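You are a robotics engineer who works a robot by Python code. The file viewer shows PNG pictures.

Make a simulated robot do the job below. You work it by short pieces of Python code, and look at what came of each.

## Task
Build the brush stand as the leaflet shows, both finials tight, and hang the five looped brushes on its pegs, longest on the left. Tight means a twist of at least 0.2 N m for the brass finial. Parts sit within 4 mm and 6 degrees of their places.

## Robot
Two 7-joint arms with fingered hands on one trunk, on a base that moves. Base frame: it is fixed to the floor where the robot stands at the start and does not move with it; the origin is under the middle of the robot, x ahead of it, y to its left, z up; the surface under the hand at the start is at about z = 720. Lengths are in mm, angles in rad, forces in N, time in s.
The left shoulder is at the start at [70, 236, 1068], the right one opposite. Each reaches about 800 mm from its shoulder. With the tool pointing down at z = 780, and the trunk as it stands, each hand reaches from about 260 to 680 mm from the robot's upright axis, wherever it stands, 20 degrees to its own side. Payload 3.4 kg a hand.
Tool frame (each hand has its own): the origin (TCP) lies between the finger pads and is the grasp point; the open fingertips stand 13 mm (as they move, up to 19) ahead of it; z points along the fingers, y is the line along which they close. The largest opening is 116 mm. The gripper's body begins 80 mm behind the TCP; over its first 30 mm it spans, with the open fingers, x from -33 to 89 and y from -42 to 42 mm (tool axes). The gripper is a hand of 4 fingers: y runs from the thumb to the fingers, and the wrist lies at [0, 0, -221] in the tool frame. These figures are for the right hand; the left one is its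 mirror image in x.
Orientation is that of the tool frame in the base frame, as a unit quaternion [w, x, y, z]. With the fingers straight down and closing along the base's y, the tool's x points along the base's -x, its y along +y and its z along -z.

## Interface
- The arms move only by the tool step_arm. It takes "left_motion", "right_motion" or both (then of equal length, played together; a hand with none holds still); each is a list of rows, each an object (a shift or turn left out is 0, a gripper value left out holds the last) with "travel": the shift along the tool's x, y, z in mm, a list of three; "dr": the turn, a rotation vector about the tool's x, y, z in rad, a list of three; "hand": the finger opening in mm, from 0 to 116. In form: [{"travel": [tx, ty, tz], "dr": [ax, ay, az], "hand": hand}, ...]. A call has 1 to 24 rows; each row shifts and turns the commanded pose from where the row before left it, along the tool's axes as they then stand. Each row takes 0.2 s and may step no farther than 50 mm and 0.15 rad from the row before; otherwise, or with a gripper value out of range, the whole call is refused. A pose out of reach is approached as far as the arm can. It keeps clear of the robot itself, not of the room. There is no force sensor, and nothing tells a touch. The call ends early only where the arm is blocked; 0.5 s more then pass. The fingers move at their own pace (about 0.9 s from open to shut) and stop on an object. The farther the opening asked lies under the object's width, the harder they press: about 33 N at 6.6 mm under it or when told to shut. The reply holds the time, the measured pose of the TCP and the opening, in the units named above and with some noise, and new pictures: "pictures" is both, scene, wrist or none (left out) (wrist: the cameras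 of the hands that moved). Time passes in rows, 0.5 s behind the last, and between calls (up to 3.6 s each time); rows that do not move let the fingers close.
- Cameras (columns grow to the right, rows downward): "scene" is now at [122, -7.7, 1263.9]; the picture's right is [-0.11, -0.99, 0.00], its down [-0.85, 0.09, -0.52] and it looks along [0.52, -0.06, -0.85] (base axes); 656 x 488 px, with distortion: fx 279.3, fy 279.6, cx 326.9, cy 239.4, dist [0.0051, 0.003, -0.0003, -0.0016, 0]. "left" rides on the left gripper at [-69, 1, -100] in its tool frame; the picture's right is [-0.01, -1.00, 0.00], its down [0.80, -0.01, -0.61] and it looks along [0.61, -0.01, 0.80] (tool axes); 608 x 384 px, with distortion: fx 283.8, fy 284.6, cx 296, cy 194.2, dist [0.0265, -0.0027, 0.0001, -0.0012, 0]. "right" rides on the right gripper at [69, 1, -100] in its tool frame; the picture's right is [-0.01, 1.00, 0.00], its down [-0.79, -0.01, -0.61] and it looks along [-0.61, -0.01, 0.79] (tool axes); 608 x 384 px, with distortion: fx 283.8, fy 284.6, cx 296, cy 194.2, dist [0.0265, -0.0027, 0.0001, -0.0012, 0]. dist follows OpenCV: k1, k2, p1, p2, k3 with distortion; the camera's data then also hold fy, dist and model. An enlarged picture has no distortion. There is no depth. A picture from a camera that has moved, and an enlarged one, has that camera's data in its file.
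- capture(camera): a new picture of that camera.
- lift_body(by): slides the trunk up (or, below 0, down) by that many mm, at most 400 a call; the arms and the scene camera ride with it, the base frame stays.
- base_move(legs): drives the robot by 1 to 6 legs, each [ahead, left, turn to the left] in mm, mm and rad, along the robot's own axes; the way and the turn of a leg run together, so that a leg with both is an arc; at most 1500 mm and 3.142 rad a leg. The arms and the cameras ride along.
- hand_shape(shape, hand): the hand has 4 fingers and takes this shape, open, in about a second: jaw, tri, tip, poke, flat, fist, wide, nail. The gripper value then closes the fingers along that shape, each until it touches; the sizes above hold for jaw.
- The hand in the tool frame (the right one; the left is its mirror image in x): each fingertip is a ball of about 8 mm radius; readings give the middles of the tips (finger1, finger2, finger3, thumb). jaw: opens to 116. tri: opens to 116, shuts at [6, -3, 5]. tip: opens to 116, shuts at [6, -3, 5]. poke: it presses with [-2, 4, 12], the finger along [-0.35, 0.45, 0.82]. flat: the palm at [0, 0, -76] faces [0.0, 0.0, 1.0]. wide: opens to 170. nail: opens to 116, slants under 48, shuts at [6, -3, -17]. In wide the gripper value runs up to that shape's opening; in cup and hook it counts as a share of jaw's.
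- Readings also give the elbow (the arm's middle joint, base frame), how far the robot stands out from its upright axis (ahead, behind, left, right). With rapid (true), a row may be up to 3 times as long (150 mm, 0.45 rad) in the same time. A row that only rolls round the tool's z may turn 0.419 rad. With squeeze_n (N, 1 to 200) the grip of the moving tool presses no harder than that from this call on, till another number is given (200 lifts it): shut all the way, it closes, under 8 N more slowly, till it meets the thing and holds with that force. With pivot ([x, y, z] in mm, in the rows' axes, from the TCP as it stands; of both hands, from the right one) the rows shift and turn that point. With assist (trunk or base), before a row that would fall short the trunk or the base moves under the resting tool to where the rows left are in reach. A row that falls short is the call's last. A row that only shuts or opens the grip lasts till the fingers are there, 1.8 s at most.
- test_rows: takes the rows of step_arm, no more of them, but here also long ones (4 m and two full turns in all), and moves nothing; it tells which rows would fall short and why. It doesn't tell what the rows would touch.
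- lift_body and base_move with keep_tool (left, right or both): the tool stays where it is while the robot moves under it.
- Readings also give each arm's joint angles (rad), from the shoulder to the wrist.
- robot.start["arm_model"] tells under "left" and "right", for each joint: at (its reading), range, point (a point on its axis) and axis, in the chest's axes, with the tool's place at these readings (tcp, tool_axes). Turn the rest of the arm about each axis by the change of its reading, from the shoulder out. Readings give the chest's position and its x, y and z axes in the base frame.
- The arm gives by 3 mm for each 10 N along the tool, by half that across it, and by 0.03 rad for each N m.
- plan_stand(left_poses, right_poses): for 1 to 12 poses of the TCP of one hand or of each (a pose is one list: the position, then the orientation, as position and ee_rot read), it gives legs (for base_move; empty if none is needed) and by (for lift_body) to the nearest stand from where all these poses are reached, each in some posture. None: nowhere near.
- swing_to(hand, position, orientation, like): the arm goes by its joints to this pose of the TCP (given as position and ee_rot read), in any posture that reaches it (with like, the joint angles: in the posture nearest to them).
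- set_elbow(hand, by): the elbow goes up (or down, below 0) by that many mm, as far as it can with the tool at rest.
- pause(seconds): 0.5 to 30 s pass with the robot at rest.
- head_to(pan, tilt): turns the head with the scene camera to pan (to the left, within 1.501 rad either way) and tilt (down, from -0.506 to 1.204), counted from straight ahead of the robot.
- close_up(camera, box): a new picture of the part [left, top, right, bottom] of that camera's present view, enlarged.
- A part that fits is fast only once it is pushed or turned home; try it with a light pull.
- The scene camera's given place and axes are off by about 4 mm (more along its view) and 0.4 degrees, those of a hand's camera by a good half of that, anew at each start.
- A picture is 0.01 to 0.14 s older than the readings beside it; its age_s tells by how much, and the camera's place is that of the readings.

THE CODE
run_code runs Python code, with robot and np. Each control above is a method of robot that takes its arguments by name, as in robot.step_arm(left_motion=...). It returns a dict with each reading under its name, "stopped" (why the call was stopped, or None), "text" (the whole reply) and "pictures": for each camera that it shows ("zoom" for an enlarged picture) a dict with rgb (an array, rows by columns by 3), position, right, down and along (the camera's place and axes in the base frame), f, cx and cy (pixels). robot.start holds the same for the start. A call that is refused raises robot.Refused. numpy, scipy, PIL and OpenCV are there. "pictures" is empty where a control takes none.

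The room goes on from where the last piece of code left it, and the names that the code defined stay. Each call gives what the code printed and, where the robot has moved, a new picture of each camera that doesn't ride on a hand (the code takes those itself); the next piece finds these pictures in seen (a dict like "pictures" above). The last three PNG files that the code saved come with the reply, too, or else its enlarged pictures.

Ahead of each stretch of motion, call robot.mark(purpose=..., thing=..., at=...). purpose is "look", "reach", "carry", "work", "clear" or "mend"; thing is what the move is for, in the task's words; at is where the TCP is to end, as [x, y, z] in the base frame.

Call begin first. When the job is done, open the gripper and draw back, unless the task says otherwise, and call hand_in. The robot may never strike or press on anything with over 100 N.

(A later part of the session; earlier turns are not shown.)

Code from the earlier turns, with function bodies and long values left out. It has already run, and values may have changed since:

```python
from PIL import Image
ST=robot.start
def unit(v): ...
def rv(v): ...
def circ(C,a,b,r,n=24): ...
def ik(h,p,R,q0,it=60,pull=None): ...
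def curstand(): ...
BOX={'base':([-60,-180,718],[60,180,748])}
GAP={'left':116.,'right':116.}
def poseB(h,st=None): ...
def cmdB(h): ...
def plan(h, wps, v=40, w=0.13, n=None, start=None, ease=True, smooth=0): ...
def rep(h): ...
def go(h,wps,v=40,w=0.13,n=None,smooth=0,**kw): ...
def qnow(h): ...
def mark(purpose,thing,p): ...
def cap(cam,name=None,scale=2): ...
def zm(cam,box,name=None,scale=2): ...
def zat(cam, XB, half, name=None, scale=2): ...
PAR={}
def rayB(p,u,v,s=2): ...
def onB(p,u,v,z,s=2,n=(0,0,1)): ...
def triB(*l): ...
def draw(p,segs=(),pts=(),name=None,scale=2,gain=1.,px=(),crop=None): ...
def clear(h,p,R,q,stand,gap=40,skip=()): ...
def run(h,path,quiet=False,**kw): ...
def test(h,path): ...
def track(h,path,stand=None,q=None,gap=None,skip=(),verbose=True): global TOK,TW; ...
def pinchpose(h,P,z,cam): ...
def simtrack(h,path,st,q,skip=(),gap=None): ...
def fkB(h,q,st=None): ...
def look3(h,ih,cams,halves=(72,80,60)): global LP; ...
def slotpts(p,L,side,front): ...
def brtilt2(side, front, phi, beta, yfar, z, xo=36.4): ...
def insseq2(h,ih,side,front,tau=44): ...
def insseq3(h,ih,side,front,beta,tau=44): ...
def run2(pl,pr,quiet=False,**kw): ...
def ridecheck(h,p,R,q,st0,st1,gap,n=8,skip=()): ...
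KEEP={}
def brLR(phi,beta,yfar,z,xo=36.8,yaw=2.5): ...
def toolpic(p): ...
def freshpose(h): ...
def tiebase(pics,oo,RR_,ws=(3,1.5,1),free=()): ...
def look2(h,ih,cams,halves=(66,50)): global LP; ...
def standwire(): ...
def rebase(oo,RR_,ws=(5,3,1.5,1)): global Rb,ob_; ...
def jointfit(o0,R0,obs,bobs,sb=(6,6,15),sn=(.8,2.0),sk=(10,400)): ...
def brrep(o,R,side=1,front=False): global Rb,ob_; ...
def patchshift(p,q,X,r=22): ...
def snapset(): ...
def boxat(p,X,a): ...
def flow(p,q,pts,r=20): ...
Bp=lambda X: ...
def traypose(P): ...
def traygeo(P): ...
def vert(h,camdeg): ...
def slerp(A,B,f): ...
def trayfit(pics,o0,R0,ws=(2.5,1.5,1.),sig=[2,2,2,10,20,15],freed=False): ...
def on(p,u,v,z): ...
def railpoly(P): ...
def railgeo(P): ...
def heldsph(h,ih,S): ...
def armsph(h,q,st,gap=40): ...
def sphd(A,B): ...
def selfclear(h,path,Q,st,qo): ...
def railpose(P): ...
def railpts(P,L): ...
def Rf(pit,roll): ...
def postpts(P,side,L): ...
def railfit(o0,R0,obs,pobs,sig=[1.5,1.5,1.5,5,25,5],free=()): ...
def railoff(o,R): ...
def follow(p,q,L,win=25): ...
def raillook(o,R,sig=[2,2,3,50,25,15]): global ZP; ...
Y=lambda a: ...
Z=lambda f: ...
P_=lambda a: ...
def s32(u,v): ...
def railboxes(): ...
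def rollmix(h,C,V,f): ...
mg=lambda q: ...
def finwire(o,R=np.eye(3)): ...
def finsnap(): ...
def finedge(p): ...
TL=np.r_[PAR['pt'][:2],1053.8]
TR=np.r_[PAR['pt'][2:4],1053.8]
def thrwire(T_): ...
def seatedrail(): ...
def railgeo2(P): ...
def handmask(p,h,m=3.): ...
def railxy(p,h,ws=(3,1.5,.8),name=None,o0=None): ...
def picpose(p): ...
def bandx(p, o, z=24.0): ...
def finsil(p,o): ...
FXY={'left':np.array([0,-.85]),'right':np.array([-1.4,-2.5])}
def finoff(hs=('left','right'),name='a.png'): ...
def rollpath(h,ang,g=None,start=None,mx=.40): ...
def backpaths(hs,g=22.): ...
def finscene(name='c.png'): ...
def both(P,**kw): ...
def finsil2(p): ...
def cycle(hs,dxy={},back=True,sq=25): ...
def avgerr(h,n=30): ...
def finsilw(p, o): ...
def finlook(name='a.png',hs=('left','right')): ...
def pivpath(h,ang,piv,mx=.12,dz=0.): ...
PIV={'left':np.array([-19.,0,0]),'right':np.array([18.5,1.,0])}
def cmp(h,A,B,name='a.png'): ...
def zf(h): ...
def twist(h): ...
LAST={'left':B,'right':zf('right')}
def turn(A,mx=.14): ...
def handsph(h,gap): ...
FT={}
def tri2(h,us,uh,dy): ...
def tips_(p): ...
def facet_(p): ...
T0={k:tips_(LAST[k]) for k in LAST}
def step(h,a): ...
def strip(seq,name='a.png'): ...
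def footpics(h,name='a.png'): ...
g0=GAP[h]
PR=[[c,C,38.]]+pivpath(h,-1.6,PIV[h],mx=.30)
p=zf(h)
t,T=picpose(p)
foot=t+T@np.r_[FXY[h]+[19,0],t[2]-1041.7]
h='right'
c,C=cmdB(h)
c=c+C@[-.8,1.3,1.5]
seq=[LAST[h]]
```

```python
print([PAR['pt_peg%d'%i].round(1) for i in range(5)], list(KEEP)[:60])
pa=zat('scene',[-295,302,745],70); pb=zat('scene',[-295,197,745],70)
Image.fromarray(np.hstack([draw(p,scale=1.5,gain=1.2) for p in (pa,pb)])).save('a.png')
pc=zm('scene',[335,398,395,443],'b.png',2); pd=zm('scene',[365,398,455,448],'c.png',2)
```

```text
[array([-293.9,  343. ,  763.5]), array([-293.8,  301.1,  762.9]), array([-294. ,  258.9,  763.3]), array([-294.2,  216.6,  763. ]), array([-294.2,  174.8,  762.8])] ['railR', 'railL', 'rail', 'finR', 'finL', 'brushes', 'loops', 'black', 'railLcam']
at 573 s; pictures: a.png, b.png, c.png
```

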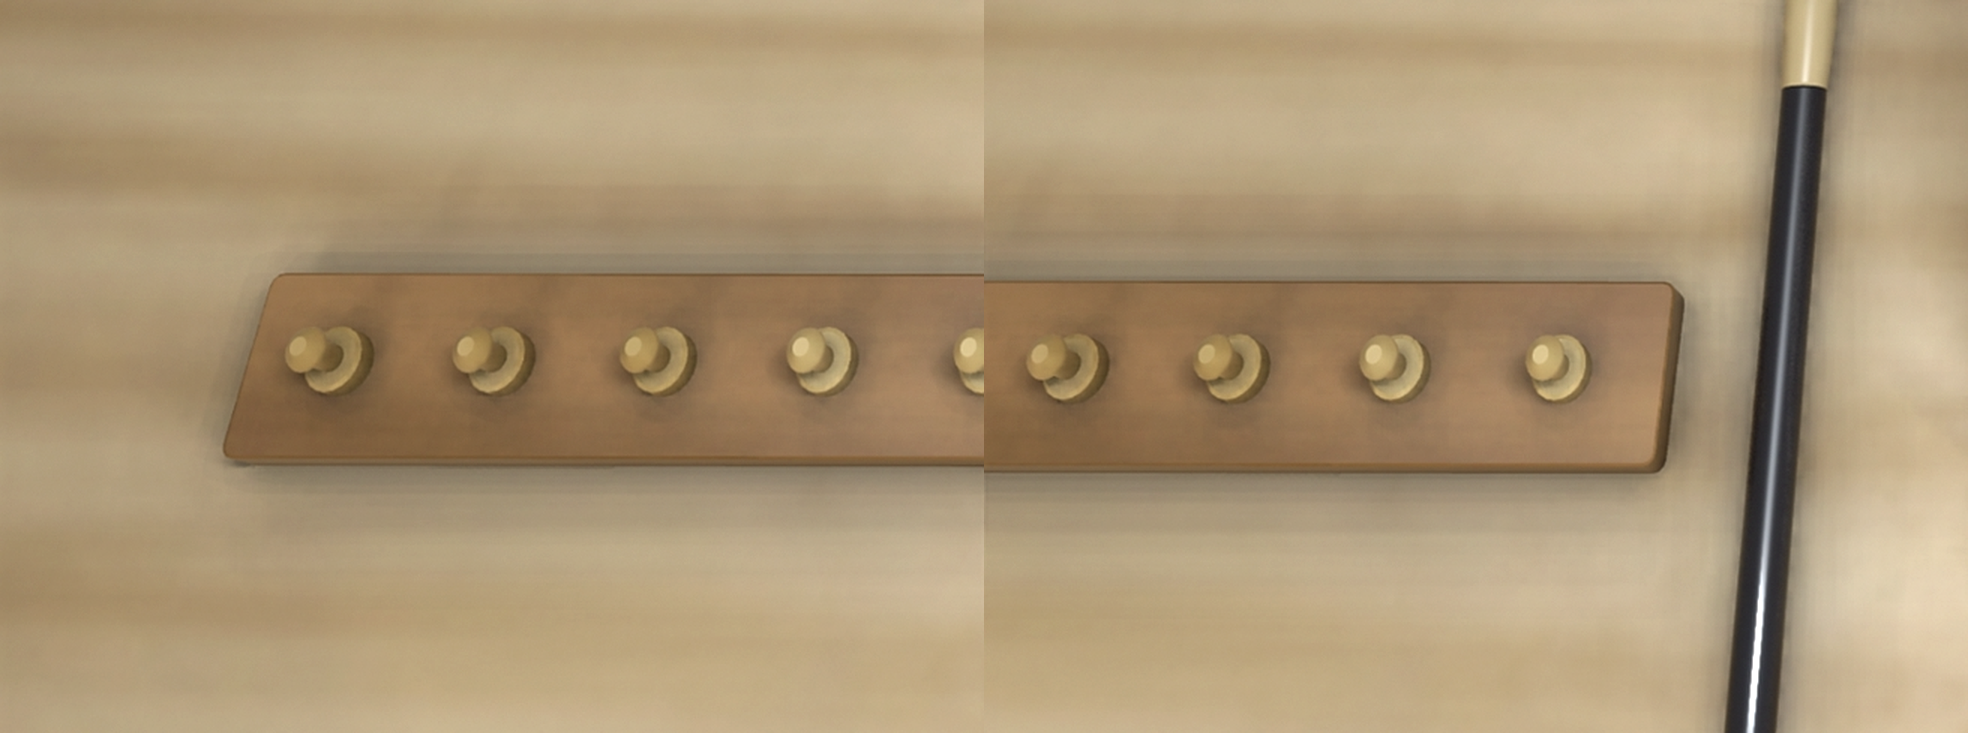

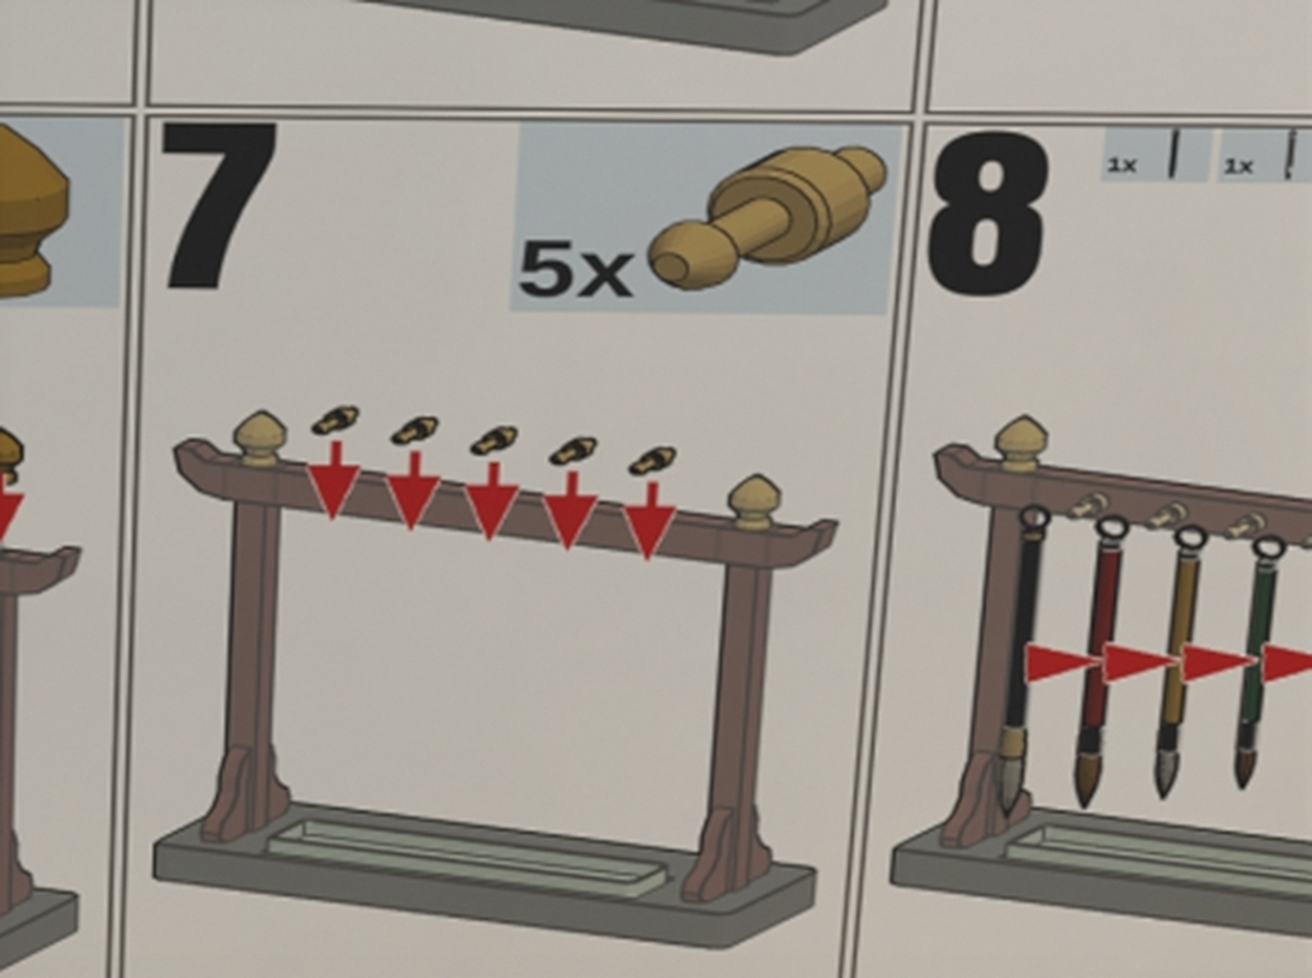

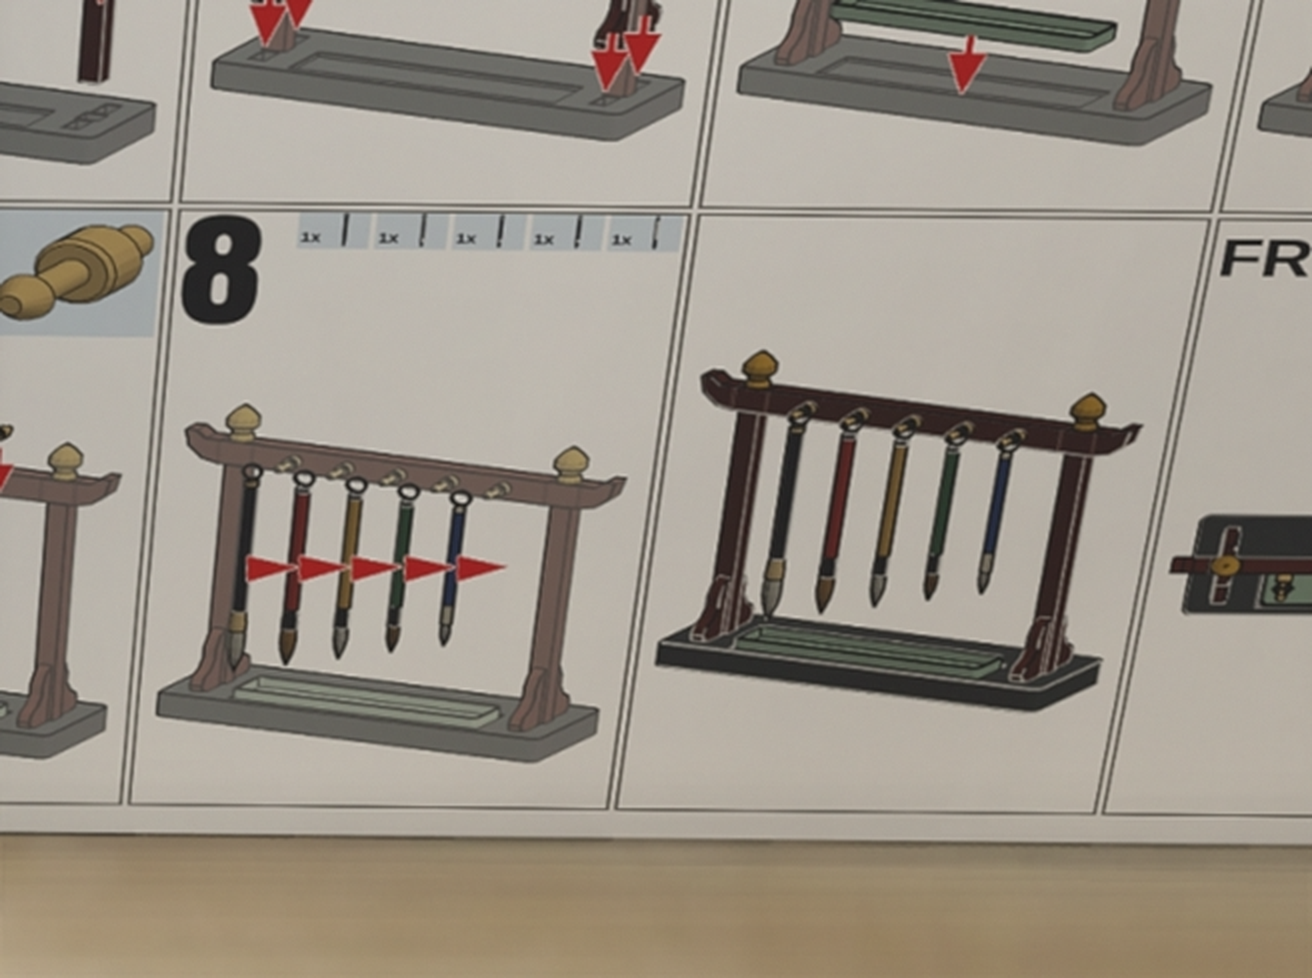

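```python
UP=np.array([0,0,1.]); RO,RR_=seatedrail(); RO=RO+[.3,-.3,0]
print(RO,RR_.round(3))
def hole(i): return RO+RR_[:,0]*48.1*(i-2)+RR_[:,2]*9.9
NN=-RR_[:,2]
for k,x in (('finL',TL),('finR',TR)): BOX[k]=(np.r_[x[:2]-12,1042],np.r_[x[:2]+12,1082])
def placepose(i,d,th=22,L=21.):
    # left hand, the peg's collar d mm short of the rail
    a=np.radians(th); return pinchpose('left',hole(i)-NN*(L+d),NN*np.cos(a)-UP*np.sin(a),NN*np.sin(a)+UP*np.cos(a))
def pickpose(P,az,th=22,h='left'):
    a=np.radians(th); e=np.array([np.cos(np.radians(az)),np.sin(np.radians(az)),0]); return pinchpose(h,P,-UP*np.cos(a)-e*np.sin(a),e*np.cos(a)-UP*np.sin(a))
st=curstand(); c,C=cmdB('left'); print('cam az now',np.degrees(np.arctan2(*(-C[:2,0])[::-1])))
for j,az in ((4,0),(4,45),(4,90),(0,-45),(0,-90)):
    Pp=PAR['pt_peg%d'%j]*[1,1,0]+[0,0,752]; p,R=pickpose(Pp,az)
    path=plan('left',[(c+[-15,10,40],C,44.),(p+[0,0,70],R,22.),(p,R,22.)],smooth=2)
    ok,mj,w,Q=simtrack('left',path,st,qnow('left'),skip=('finL','postL','rail3','rail4','rail5')); print(j,az,len(path),ok,mj,w,np.round(Q[-1],2))
    for i in (0,4):
        p2,R2=placepose(i,25); pm=(p+p2)/2; pm[1]=max(pm[1],140); pm[2]=1000
        path2=plan('left',[(p+[0,0,45],R,0.),(np.r_[p2[0]-50,max(p2[1],130),1050],slerp(R,R2,.9),0.),(p2,R2,0.),placepose(i,0)+(0.,)],start=(p,R),smooth=2)
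        ok,mj,w,Q2=simtrack('left',path2,st,Q[-1],skip=('table',)); print('    hole',i,len(path2),ok,mj,w,np.round(Q2[-1],2))
```

```text
[   6.8   -3.5 1027.9] [[ 0.1  0.  -1. ]
 [-1.   0.  -0.1]
 [ 0.   1.   0. ]]
cam az now 68.02983283422465
4 0 14 False 0.0 {'table': (26, 'hand', 13)} [ 1.2  0.4 -2.6  1.8  1.1 -0.6 -3. ]
    hole 0 16 False 0.0 {'leaf': (20, 'hand', 15), 'postL': (34, 'hand', 15), 'rail3': (12, 'hand', 15), 'rail4': (5, 'hand', 15), 'finL': (34, 'hand', 15)} [ 1.5  0.2 -2.4  2.   0.1 -1.7 -2.3]
    hole 4 20 False 0.0 {'leaf': (16, 'hand', 18), 'postR': (33, 'hand', 19), 'rail1': (11, 'hand', 19), 'rail2': (4, 'hand', 19), 'finR': (33, 'hand', 19)} [ 1.3 -0.3 -2.2  1.3  0.3 -1.6 -2.5]
4 45 14 True 0.0 {'table': (26, 'hand', 13)} [ 0.8  0.8 -2.   1.6  1.3 -0.7 -3. ]
    hole 0 17 True 0.04 {'leaf': (20, 'hand', 16), 'postL': (34, 'hand', 16), 'rail3': (12, 'hand', 16), 'rail4': (5, 'hand', 16), 'finL': (34, 'hand', 16)} [ 1.2  0.5 -2.1  2.  -0.2 -1.6 -2.6]
    hole 4 21 True 0.04 {'leaf': (16, 'hand', 18), 'postR': (33, 'hand', 20), 'rail1': (11, 'hand', 20), 'rail2': (4, 'hand', 20), 'finR': (33, 'hand', 20)} [ 1.1 -0.2 -2.   1.3  0.  -1.6 -2.7]
4 90 14 True 0.38 {'table': (26, 'hand', 13)} [ 0.7  0.9 -1.9  1.8  0.7 -0.4 -1.9]
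    hole 0 19 True 0.17 {'leaf': (20, 'hand', 18), 'postL': (34, 'hand', 18), 'rail3': (12, 'hand', 18), 'rail4': (5, 'hand', 18), 'finL': (34, 'hand', 18)} [ 1.3  0.4 -2.2  2.  -0.1 -1.7 -2.5]
    hole 4 23 True 0.18 {'leaf': (16, 'hand', 20), 'postR': (33, 'hand', 22), 'rail1': (11, 'hand', 22), 'rail2': (4, 'hand', 22), 'finR': (33, 'hand', 22)} [ 1.1 -0.2 -2.   1.3  0.1 -1.6 -2.7]
0 -45 20 False 0.0 {'table': (26, 'hand', 19)} [ 1.1  0.8 -2.4  1.6 -2.1  0.9 -1.2]
    hole 0 17 False 0.0 {'leaf': (20, 'hand', 16), 'postL': (34, 'hand', 16), 'rail3': (12, 'hand', 16), 'rail4': (5, 'hand', 16), 'finL': (34, 'hand', 16)} [ 1.6  0.  -2.6  2.  -2.9  1.6  1.1]
    hole 4 21 False 0.0 {'leaf': (16, 'hand', 19), 'postR': (33, 'hand', 20), 'rail1': (11, 'hand', 20), 'rail2': (4, 'hand', 20), 'finR': (33, 'hand', 20)} [ 1.4 -0.4 -2.3  1.3 -2.7  1.5  0.7]
0 -90 26 False 0.0 {'table': (26, 'hand', 25)} [ 2.1 -0.4 -2.6  2.5  1.1 -0.8 -3. ]
    hole 0 20 False 0.0 {'leaf': (20, 'hand', 19), 'postL': (34, 'hand', 19), 'rail3': (12, 'hand', 19), 'rail4': (5, 'hand', 19), 'finL': (34, 'hand', 19)} [ 1.6  0.1 -2.6  2.   0.3 -1.6 -2.1]
    hole 4 24 False 0.0 {'leaf': (16, 'hand', 21), 'postR': (33, 'hand', 23), 'rail1': (11, 'hand', 23), 'rail2': (4, 'hand', 23), 'finR': (33, 'hand', 23)} [ 1.4 -0.4 -2.3  1.3  0.5 -1.5 -2.4]
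at 573 s; pictures: none, as the robot has not moved
```

```python
TH=26
def backpose(i,d=2.,lean=6,sh=0.):
    a=np.radians(lean); P=hole(i)+NN*(19.8+8+d)+RR_[:,0]*sh; return pinchpose('right',P,-UP*np.cos(a)+NN*np.sin(a),-NN*np.cos(a)-UP*np.sin(a))
c,C=cmdB('right'); pb,Rb_=backpose(4,6,sh=-4)
PRt=[[c,C,40.]]+plan('right',[(c+[0,5,34],C@rv([0,0,.15]),40.),(np.r_[pb[:2]-[10,0],1095],slerp(C,Rb_,.8),14.),(pb+[0,0,35],Rb_,8.),(pb,Rb_,8.)],smooth=1,start=(c,C))
for r_ in PRt[:3]: r_[2]=40.
ok,mj,w,QR=simtrack('right',PRt,st,qnow('right'),skip=('postR',)); print(len(PRt),ok,mj,w,np.round(QR[-1],2))
print([ (r_[0].round().tolist(),round(r_[2]), clear('right',r_[0],r_[1],None,st,r_[2])['finR'][0]) for r_ in PRt])
qr=QR[-1]
Pp=PAR['pt_peg4']*[1,1,0]+[0,0,752]; p,R=pickpose(Pp,80,TH); c,C=cmdB('left')
path=plan('left',[(c+[-15,10,40],C,44.),(p+[0,0,70],R,22.),(p,R,22.)],smooth=2); ok,mj,w,Q=simtrack('left',path,st,qnow('left'),skip=('finL','postL','rail3','rail4','rail5')); print(ok,mj,w,np.round(Q[-1],2))
for i in (4,3,2,1,0):
    pb,Rb_=backpose(i,2,sh=(-4 if i==4 else 4 if i==0 else 0)); qr,ok=ik('right',st[1].T@(pb-st[0]),st[1].T@Rb_,qr)
    p2,R2=placepose(i,25,TH); path2=plan('left',[(p+[0,0,45],R,0.),(np.r_[p2[0]-50,max(p2[1],130),1050],slerp(R,R2,.9),0.),(p2,R2,0.),placepose(i,0,TH)+(0.,)],start=(p,R),smooth=2)
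    ok2,mj,w,Q2=simtrack('left',path2,st,Q[-1],skip=('table',)); print(i,ok,ok2,mj,w,np.round(Q2[-1],2),selfclear('left',path2,Q2,st,qr),{k:v for k,v in clear('right',pb,Rb_,qr,st,8).items() if v[0]<25},np.round(qr,2))
    if i==4: test('left',path[::2]+path2[::2]+[path2[-1]])
```

```text
16 True 0.23 {'wall': (7, 'hand', 15), 'rail0': (26, 'hand', 0), 'rail1': (-1, 'hand', 15), 'rail2': (4, 'hand', 15), 'finR': (6, 'hand', 1)} [ 1.1  0.2 -1.   1.1 -2.2  1.6  2.2]
[([18.0, -135.0, 1069.0], 40, 7), ([18.0, -133.0, 1084.0], 40, 6), ([19.0, -129.0, 1098.0], 40, 9), ([22.0, -125.0, 1102.0], 36, 11), ([25.0, -121.0, 1101.0], 34, 9), ([28.0, -116.0, 1100.0], 31, 8), ([32.0, -112.0, 1099.0], 28, 6), ([35.0, -108.0, 1098.0], 25, 6), ([38.0, -104.0, 1098.0], 22, 7), ([41.0, -99.0, 1097.0], 20, 11), ([45.0, -95.0, 1096.0], 17, 16), ([48.0, -92.0, 1092.0], 14, 20), ([52.0, -91.0, 1085.0], 12, 23), ([55.0, -91.0, 1072.0], 9, 21), ([57.0, -91.0, 1054.0], 8, 11), ([58.0, -91.0, 1035.0], 8, 8)]
True 0.42 {'table': (26, 'hand', 13)} [ 0.7  0.9 -2.   1.7  1.1 -0.3 -2.4]
4 True True 0.17 {'leaf': (23, 'hand', 21), 'postR': (33, 'hand', 22), 'rail1': (11, 'hand', 22), 'rail2': (4, 'hand', 22), 'finR': (33, 'hand', 22)} [ 1.1 -0.2 -1.9  1.4  0.1 -1.6 -2.7] {'trunk': 999, 'own': 999, 'other': 999, 'hand-other': 21} {'wall': (11, 'hand'), 'postR': (18, 'hand'), 'rail1': (-5, 'hand'), 'rail2': (1, 'hand'), 'finR': (7, 'hand')} [ 1.1  0.2 -1.   1.2 -2.2  1.6  2.2]
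every row is in reach
3 True True 0.16 {'leaf': (21, 'hand', 20), 'rail1': (30, 'hand', 21), 'rail2': (7, 'hand', 21), 'rail3': (32, 'hand', 19)} [ 1.1 -0.  -2.   1.6  0.1 -1.6 -2.7] {'trunk': 999, 'own': 999, 'other': 999, 'hand-other': 21} {'wall': (16, 'hand'), 'rail1': (17, 'hand'), 'rail2': (-3, 'hand'), 'rail3': (22, 'hand')} [ 1.1  0.1 -1.1  1.1 -2.3  1.6  2.3]
2 True True 0.15 {'leaf': (20, 'hand', 19), 'rail2': (12, 'hand', 20), 'rail3': (5, 'hand', 20)} [ 1.2  0.1 -2.   1.7  0.  -1.6 -2.7] {'trunk': 999, 'own': 999, 'other': 999, 'hand-other': 21} {'wall': (20, 'hand'), 'rail2': (-5, 'hand'), 'rail3': (1, 'hand')} [ 1.1 -0.  -1.1  1.  -2.3  1.6  2.3]
1 True True 0.14 {'leaf': (21, 'hand', 18), 'rail3': (8, 'hand', 19), 'rail4': (29, 'hand', 19)} [ 1.2  0.3 -2.   1.9 -0.  -1.6 -2.7] {'trunk': 999, 'own': 999, 'other': 999, 'hand-other': 21} {'rail2': (23, 'hand'), 'rail3': (-4, 'hand'), 'rail4': (17, 'hand')} [ 1.2 -0.2 -1.1  0.8 -2.3  1.5  2.3]
0 True True 0.13 {'leaf': (26, 'hand', 18), 'postL': (34, 'hand', 18), 'rail3': (12, 'hand', 18), 'rail4': (5, 'hand', 18), 'finL': (34, 'hand', 18)} [ 1.2  0.5 -2.1  2.  -0.1 -1.6 -2.6] {'trunk': 999, 'own': 999, 'other': 999, 'hand-other': 21} {'postL': (17, 'hand'), 'rail3': (-6, 'hand'), 'rail4': (1, 'hand'), 'finL': (6, 'hand')} [ 1.3 -0.4 -1.4  0.4 -2.   1.4  2.3]
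at 573 s; pictures: scene
```

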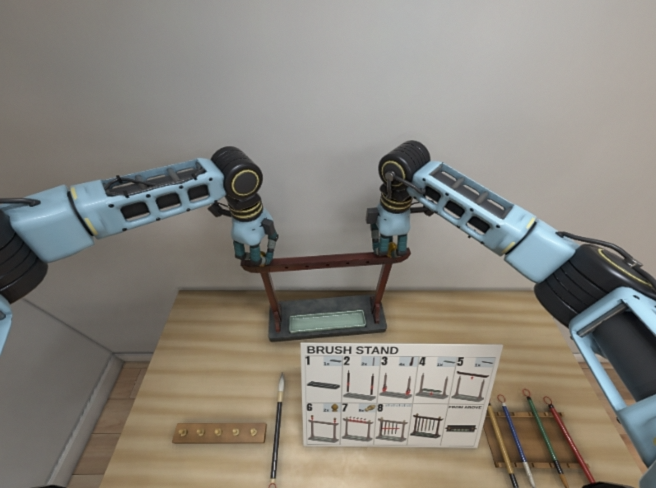

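```python
c,C=cmdB('right'); pb,Rb_=backpose(4,5,7,sh=-5)
GAP['right']=40.
PRt=[[c,C,40.]]+plan('right',[(c+[0,3,38],C@rv([0,0,.08]),40.),(np.r_[pb[:2]-[10,-3],1102],slerp(C,Rb_,.85),14.),(pb+[-2,0,35],Rb_,8.),(pb,Rb_,8.)],smooth=1,start=(c,C),v=30); GAP['right']=0.
ok,mj,w,QR=simtrack('right',PRt,st,qnow('right'),skip=('postR',)); print(len(PRt),ok,mj,w); assert ok and w['wall'][0]>7 and w['finR'][0]>4
PK=[PAR['pt_peg%d'%j]*[1,1,0]+[0,0,752] for j in range(5)]
p,R=pickpose(PK[4],80,TH); c,C=cmdB('left'); GAP['left']=44.
PL=[[c,C,44.],[c+[0,0,14],C,44.]]+plan('left',[(c+[-6,2,46],C,44.),(c+[-70,12,40],slerp(C,R,.15),40.),(p+[40,10,130],slerp(C,R,.9),26.),(p+[0,4,55],R,24.)],smooth=1,start=(c+[0,0,14],C),v=36); GAP['left']=0.
ok,mj,w,Q=simtrack('left',PL,st,qnow('left'),skip=('postL',)); print(len(PL),ok,mj,w,[clear('left',r_[0],r_[1],None,st,r_[2])['finL'][0] for r_ in PL[:7]]); assert ok
mark('reach','first peg',p); run2(PL,PRt)
pl=cap('left'); pr=cap('right'); Image.fromarray(np.hstack([draw(pl,scale=1.5),draw(pr,scale=1.5,gain=1.4)])).save('a.png')
pz=zat('left',PK[4],40,'b.png')
```

```text
17 True 0.23 {'wall': (11, 'hand', 16), 'rail0': (26, 'hand', 0), 'rail1': (-2, 'hand', 15), 'rail2': (3, 'hand', 15), 'finR': (6, 'hand', 1)}
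16 True 0.34 {'rail3': (29, 'hand', 0), 'rail4': (15, 'hand', 0), 'rail5': (7, 'hand', 0), 'finL': (10, 'hand', 0)} [10, 10, 12, 14, 15, 35, 49]
left t 577.5 at [-295.7  165.   820.6] err [1.1 0.9 0.8] rot err mrad [-4.4 -0.8 -0.8] gap 24.6 q [0.78, 1.08, -1.92, 1.93, 1.05, -0.47, -2.35] elb [-353.  463. 1239.] chest z 1354.5
right t 577.5 at [  56.2  -89.8 1033.3] err [-0.3  0.6 -1.9] rot err mrad [-3.5 -0.6  0.1] gap 7.6 q [1.05, 0.26, -1.04, 1.18, -2.26, 1.6, 2.22] elb [-211. -281. 1233.] chest z 1354.5
at 578 s; pictures: scene, a.png, b.png
```

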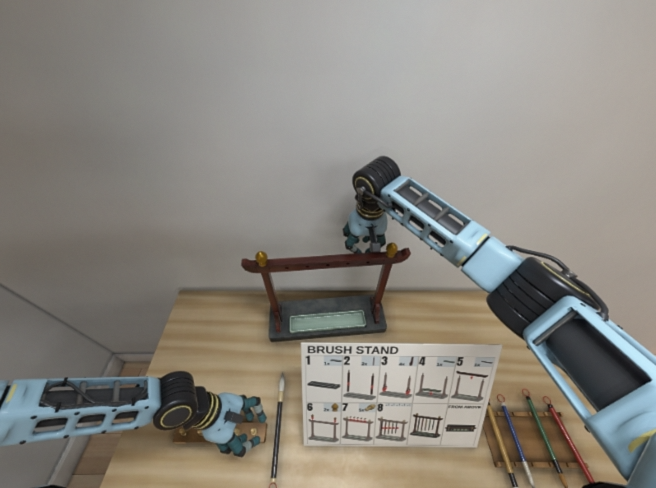

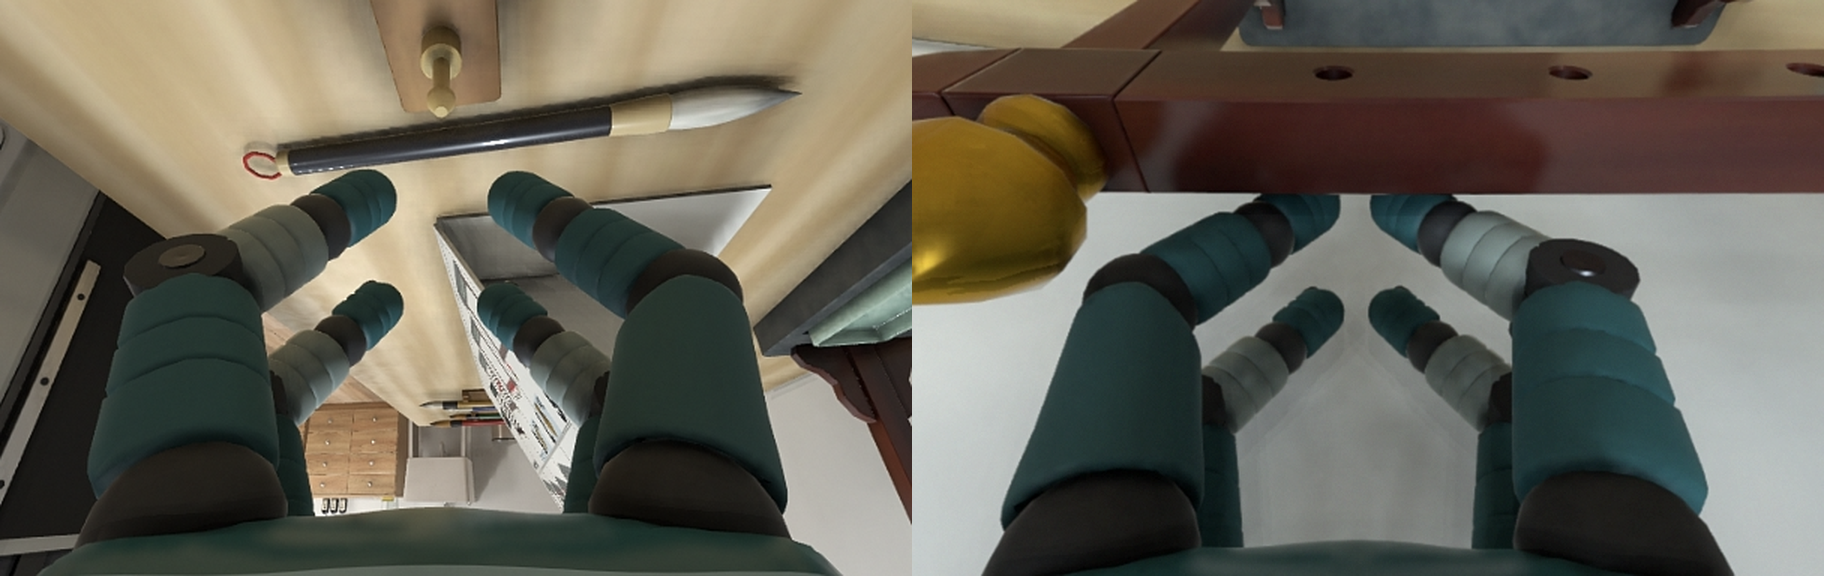

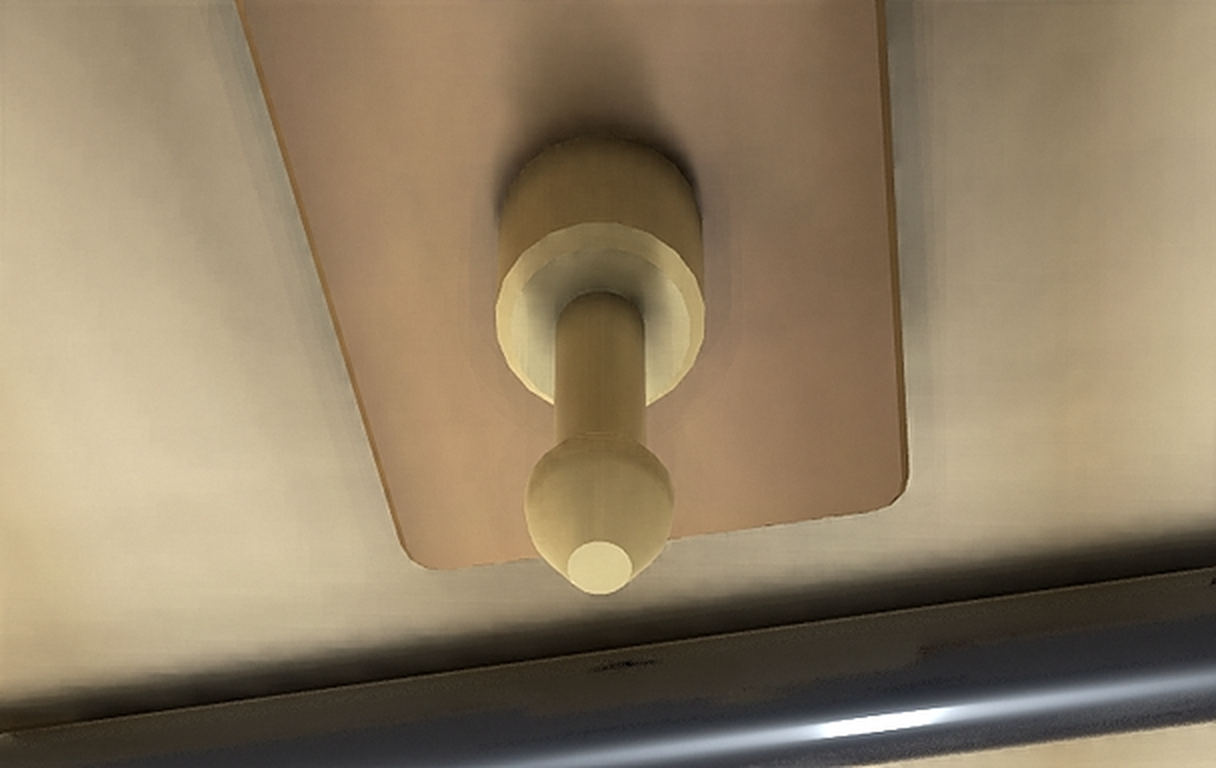

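```python
pbz=FT.get('pb') or None
print(type(pb))
ps=zat('scene',PK[4],40,'a.png')
```

```text
<class 'numpy.ndarray'>
at 578 s; pictures: a.png
```

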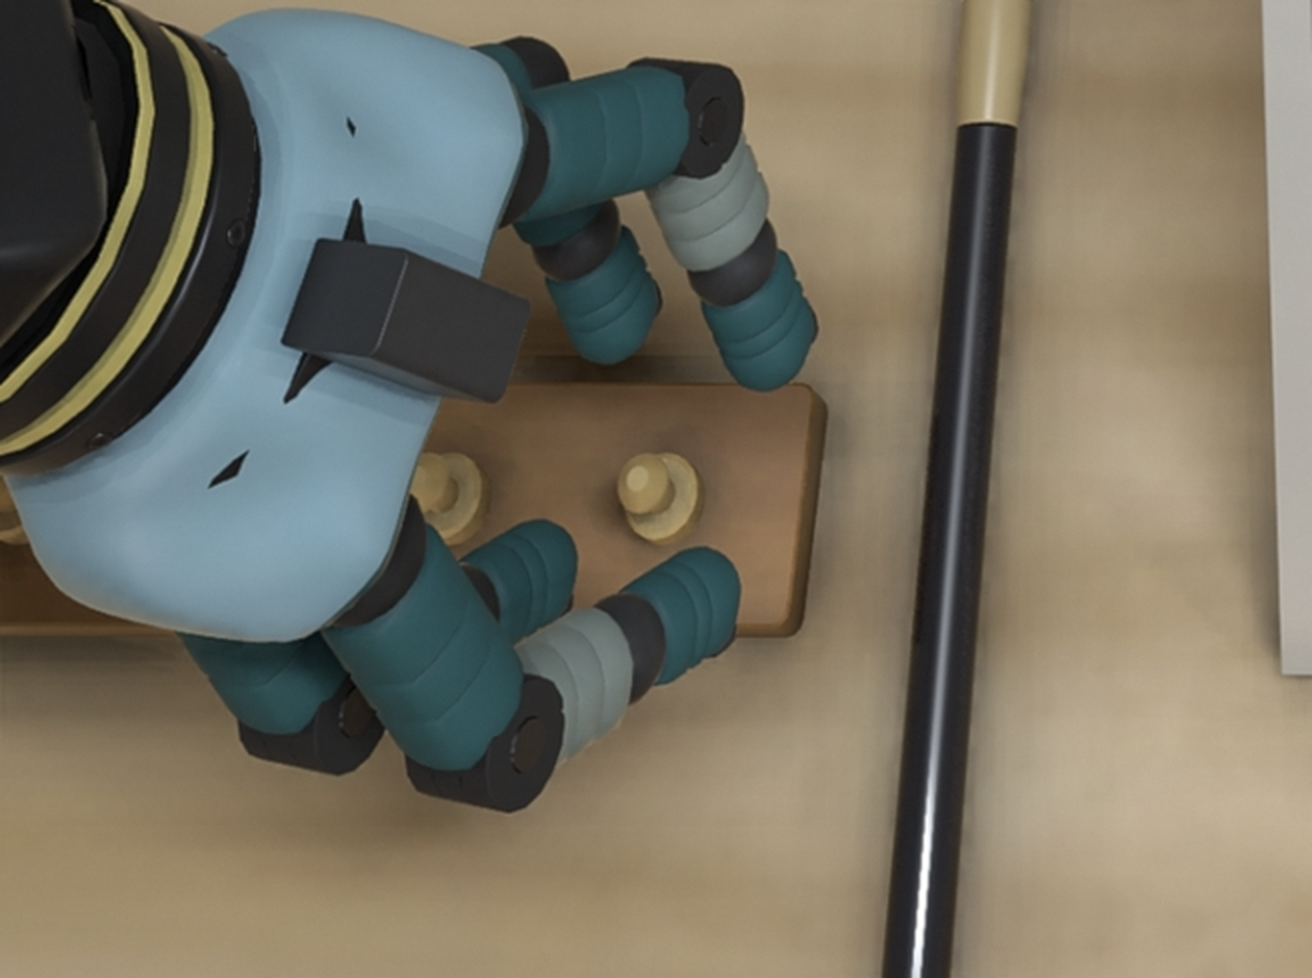

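```python
X,e=triB((ps,637,477),(pz,600,567)); print(X,e)
o,d=rayB(pz,600,567); nrm=unit(np.r_[d[:2],0]); lat=np.cross(UP,nrm)
def prof(u,v): Y=onB(pz,u,v,X,2,nrm); return (Y-X)@lat,Y[2]
for n,(u,v) in dict(flatL=(569,567),headL=(526,497),headR=(674,497),neckL=(556,400),neckR=(645,400),ctopL=(520,322),ctopR=(689,322),crimL=(497,317),crimR=(706,317),cbotL=(501,222),cbotR=(701,222)).items(): print(n,np.round(prof(u,v),1))
# near rims: points on circles facing the camera
for n,(u,v),r in (('neck foot',(601,292),3.),('ctop',(603,247),5.8),('crim',(603,222),7.2),('cbot',(603,137),7.2),('head foot',(600,434),3.6)):
    print(n,onB(pz,u,v,X-nrm*r,2,nrm)[2].round(1))
print('holder corner',triB((ps,815,385),(pz,905,500)),triB((ps,790,633),(pz,412,566)))
```

```text
[-294.5  174.8  770.7] [0.22, 0.22]
flatL [ -2.1 770.6]
headL [ -4.9 764.4]
headR [  4.4 764.4]
neckL [ -3.1 755.3]
neckR [  2.7 755.3]
ctopL [ -5.5 747.7]
ctopR [  5.7 747.6]
crimL [ -7.1 747.2]
crimR [  6.8 747.1]
cbotL [ -7.  737.2]
cbotR [  6.7 737.1]
neck foot 748.9
ctop 748.5
crim 748.1
cbot 739.4
head foot 763.2
holder corner (array([-275.1,  149.1,  737.5]), [0.2, 0.2]) (array([-315. ,  148.4,  736.1]), [0.21, 0.21])
at 578 s; pictures: none, as the robot has not moved
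```

```python
PP=np.array([-19.,-.8,5.])   # pinch point as the left camera sees it
PEG=np.array([(3.5,-10),(4,-9.3),(4,0),(7,0),(7,8.8),(5.8,10),(3,10),(3,23),(4.8,26.5),(2.1,32.4)])  # (radius, height over the collar's seat)
def pegwire(o,ax):
    u=unit(np.cross(ax,[.3,.5,.81])); v=np.cross(ax,u); return [s for k in (0,3,4,5,8,9) for s in circ(o+ax*PEG[k,1],u,v,PEG[k,0],20)]
PK=[np.array([-294.5,174.8+42.05*(4-j),755.5]) for j in range(5)]
t,T=picpose(pz); c,C=cmdB('left'); tgt=c+(PK[4]-(t+T@PP)); print(tgt,pickpose(PK[4],80,TH)[0])
tgt=(tgt+pickpose(PK[4],80,TH)[0])/2
go('left',[(tgt+[0,1,20],C,22.),(tgt,C,22.)],v=22)
def peglook(name='a.png'):
    p=zm('left',[216,85,376,186]); t,T=picpose(p); P=t+T@PP; draw(p,pegwire(P-UP*17.2,UP),scale=2,gain=1.2,name=name); return p
pz=peglook()
```

```text
[-298.   158.8  766.1] [-297.1  160.1  768.3]
left t 579.0 at [-296.5  160.6  767.2] err [ 1.   1.1 -0. ] rot err mrad [-4.4 -0.8 -0.8] gap 22.8 q [0.71, 0.92, -1.95, 1.7, 1.12, -0.36, -2.42] elb [-342.  432. 1206.] chest z 1354.5
at 579 s; pictures: scene, a.png
```

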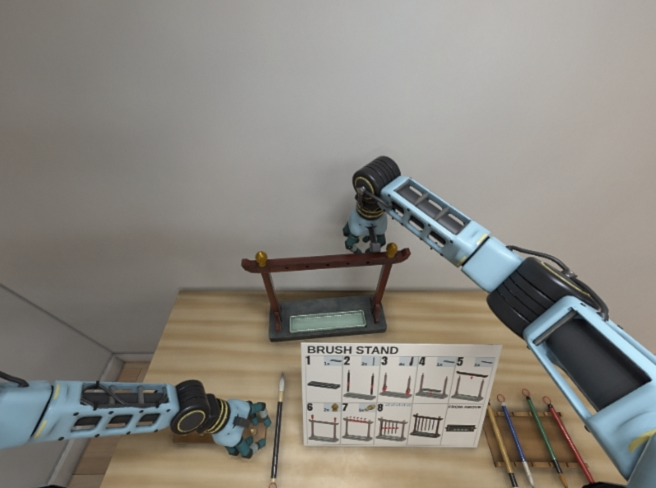

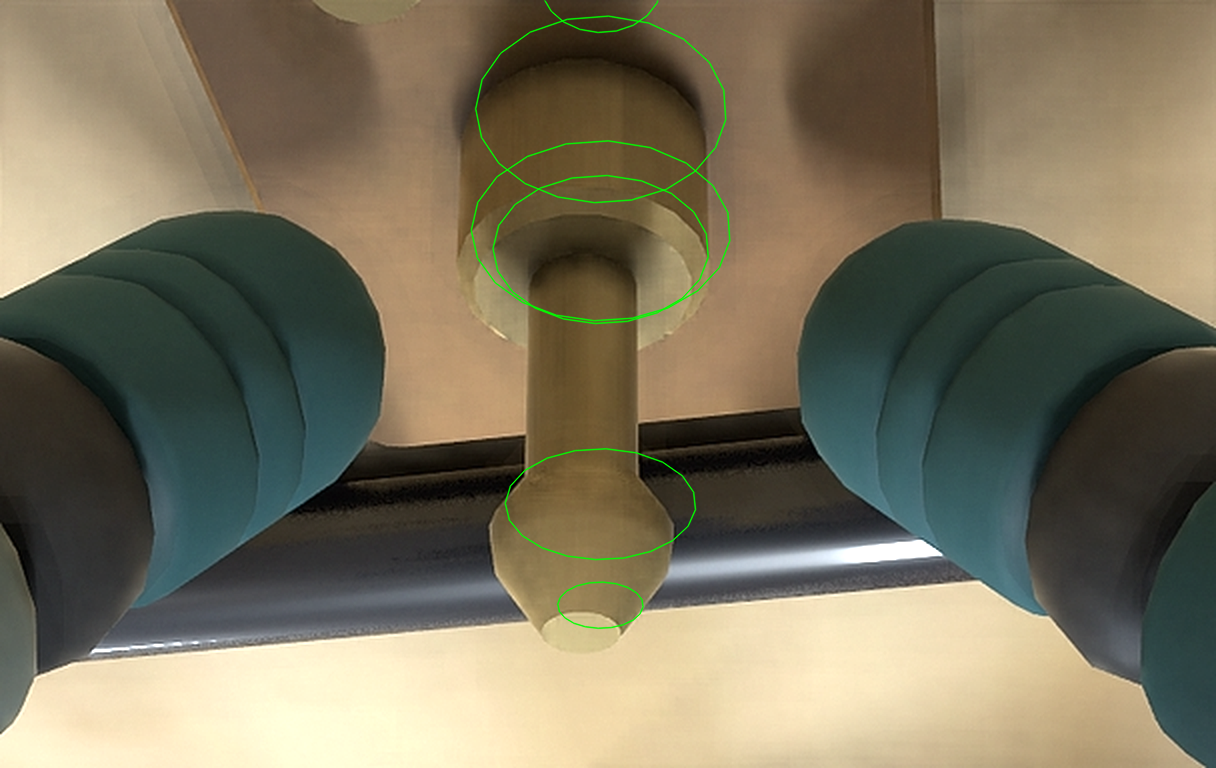

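```python
ps=zat('scene',PK[4],30); t,T=picpose(pz); P=t+T@PP; print('pinch by picture',P,'by reading',poseB('left')[0]+poseB('left')[1]@[-19,0,5])
print('flat at z 770.7:',onB(pz,582,633,770.7),'collar top at 748.3:',onB(pz,584,287,748.3))
segs=[s for x in ST['left_fingertips'] for s in circ(t+T@x,[1,0,0],[0,1,0],8,16)]
draw(ps,segs+pegwire(PK[4]-UP*17.2,UP)[-20:],name='a.png',scale=2);
```

```text
pinch by picture [-292.3  177.5  754.6] by reading [-293.9  175.2  754.3]
flat at z 770.7: [-293.4  176.5  770.7] collar top at 748.3: [-293.5  176.   748.3]
at 579 s; pictures: a.png
```

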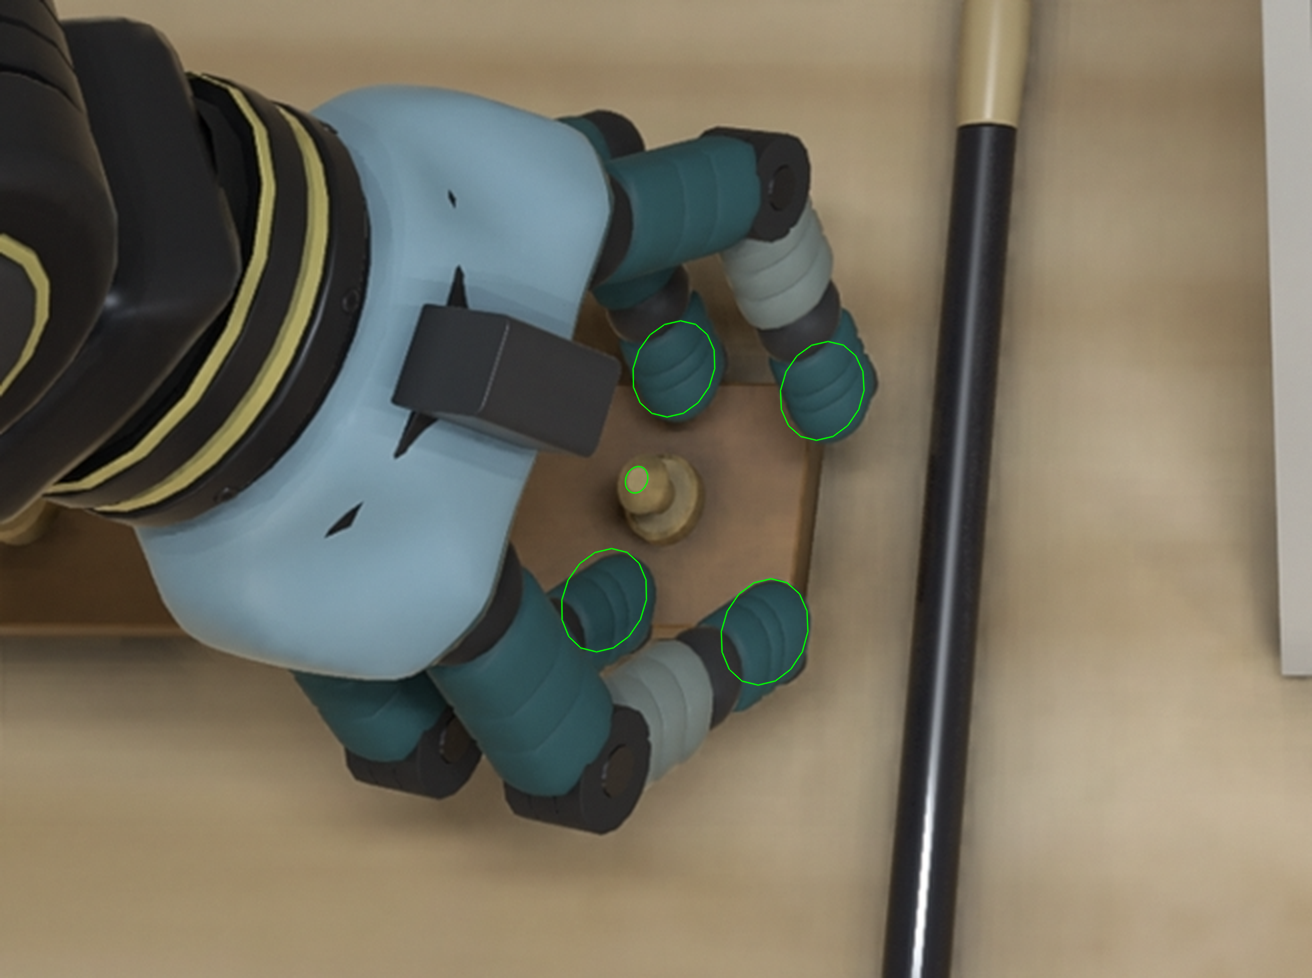

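```python
c,C=cmdB('left'); c=c+[-.5,-1.6,.8]; run('left',[[c,C,14.],[c,C,0.]]+[[c,C,0.]]*2,squeeze_n=16); print(ST['left_fingertips']); pz=peglook()
```

```text
left t 581.1 at [-297.7  156.5  768.3] err [ 0.3 -1.4  0.3] rot err mrad [-5.6  0.7 -1.1] gap 0.0 q [0.7, 0.92, -1.94, 1.7, 1.1, -0.36, -2.4] elb [-341.  436. 1205.] chest z 1354.5
[[-18.0, 3.2, 3.4], [18.5, 5.4, 3.8], [18.1, -6.6, 4.6], [-17.8, -3.1, 2.0]]
at 581 s; pictures: scene, a.png
```

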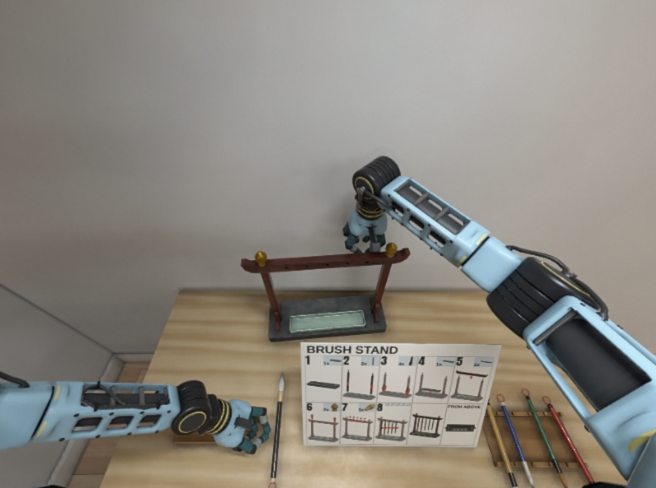

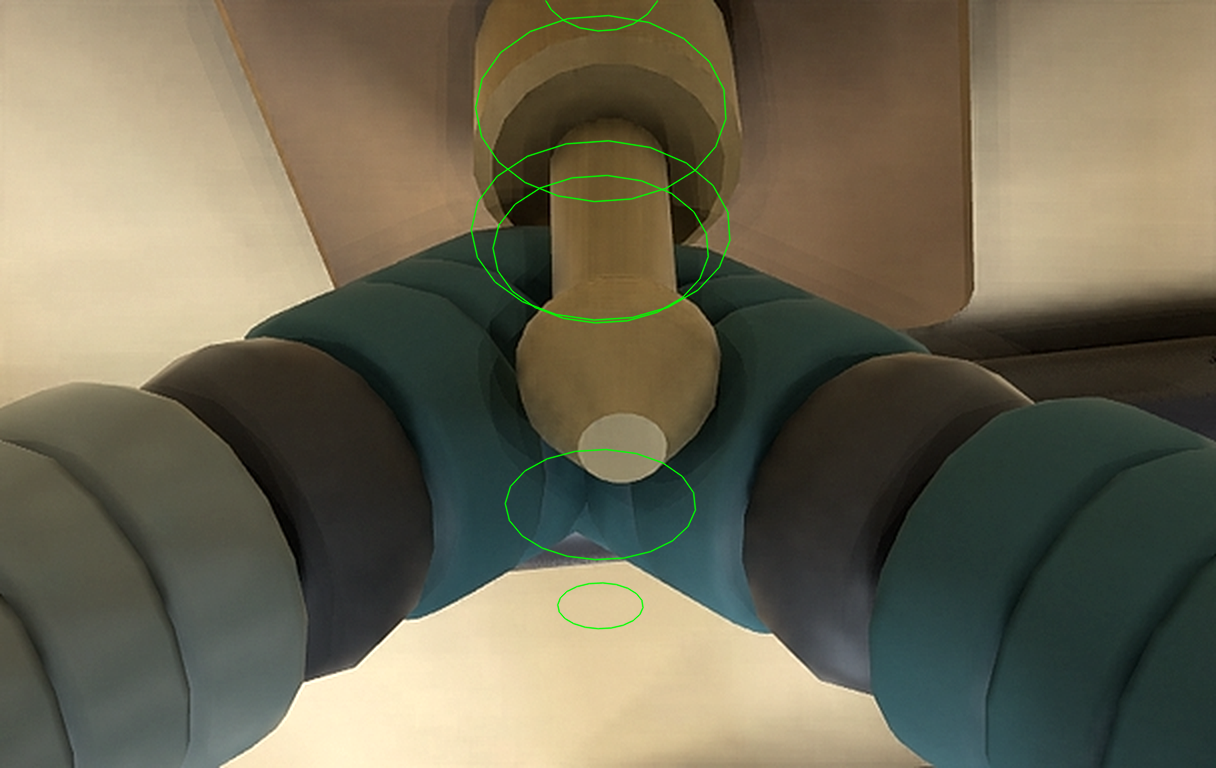

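```python
ps=zat('scene',PK[4],30,'a.png'); pl=zm('left',[176,20,416,172],'b.png'); pr=cap('right')
```

```text
at 581 s; pictures: a.png, b.png
```

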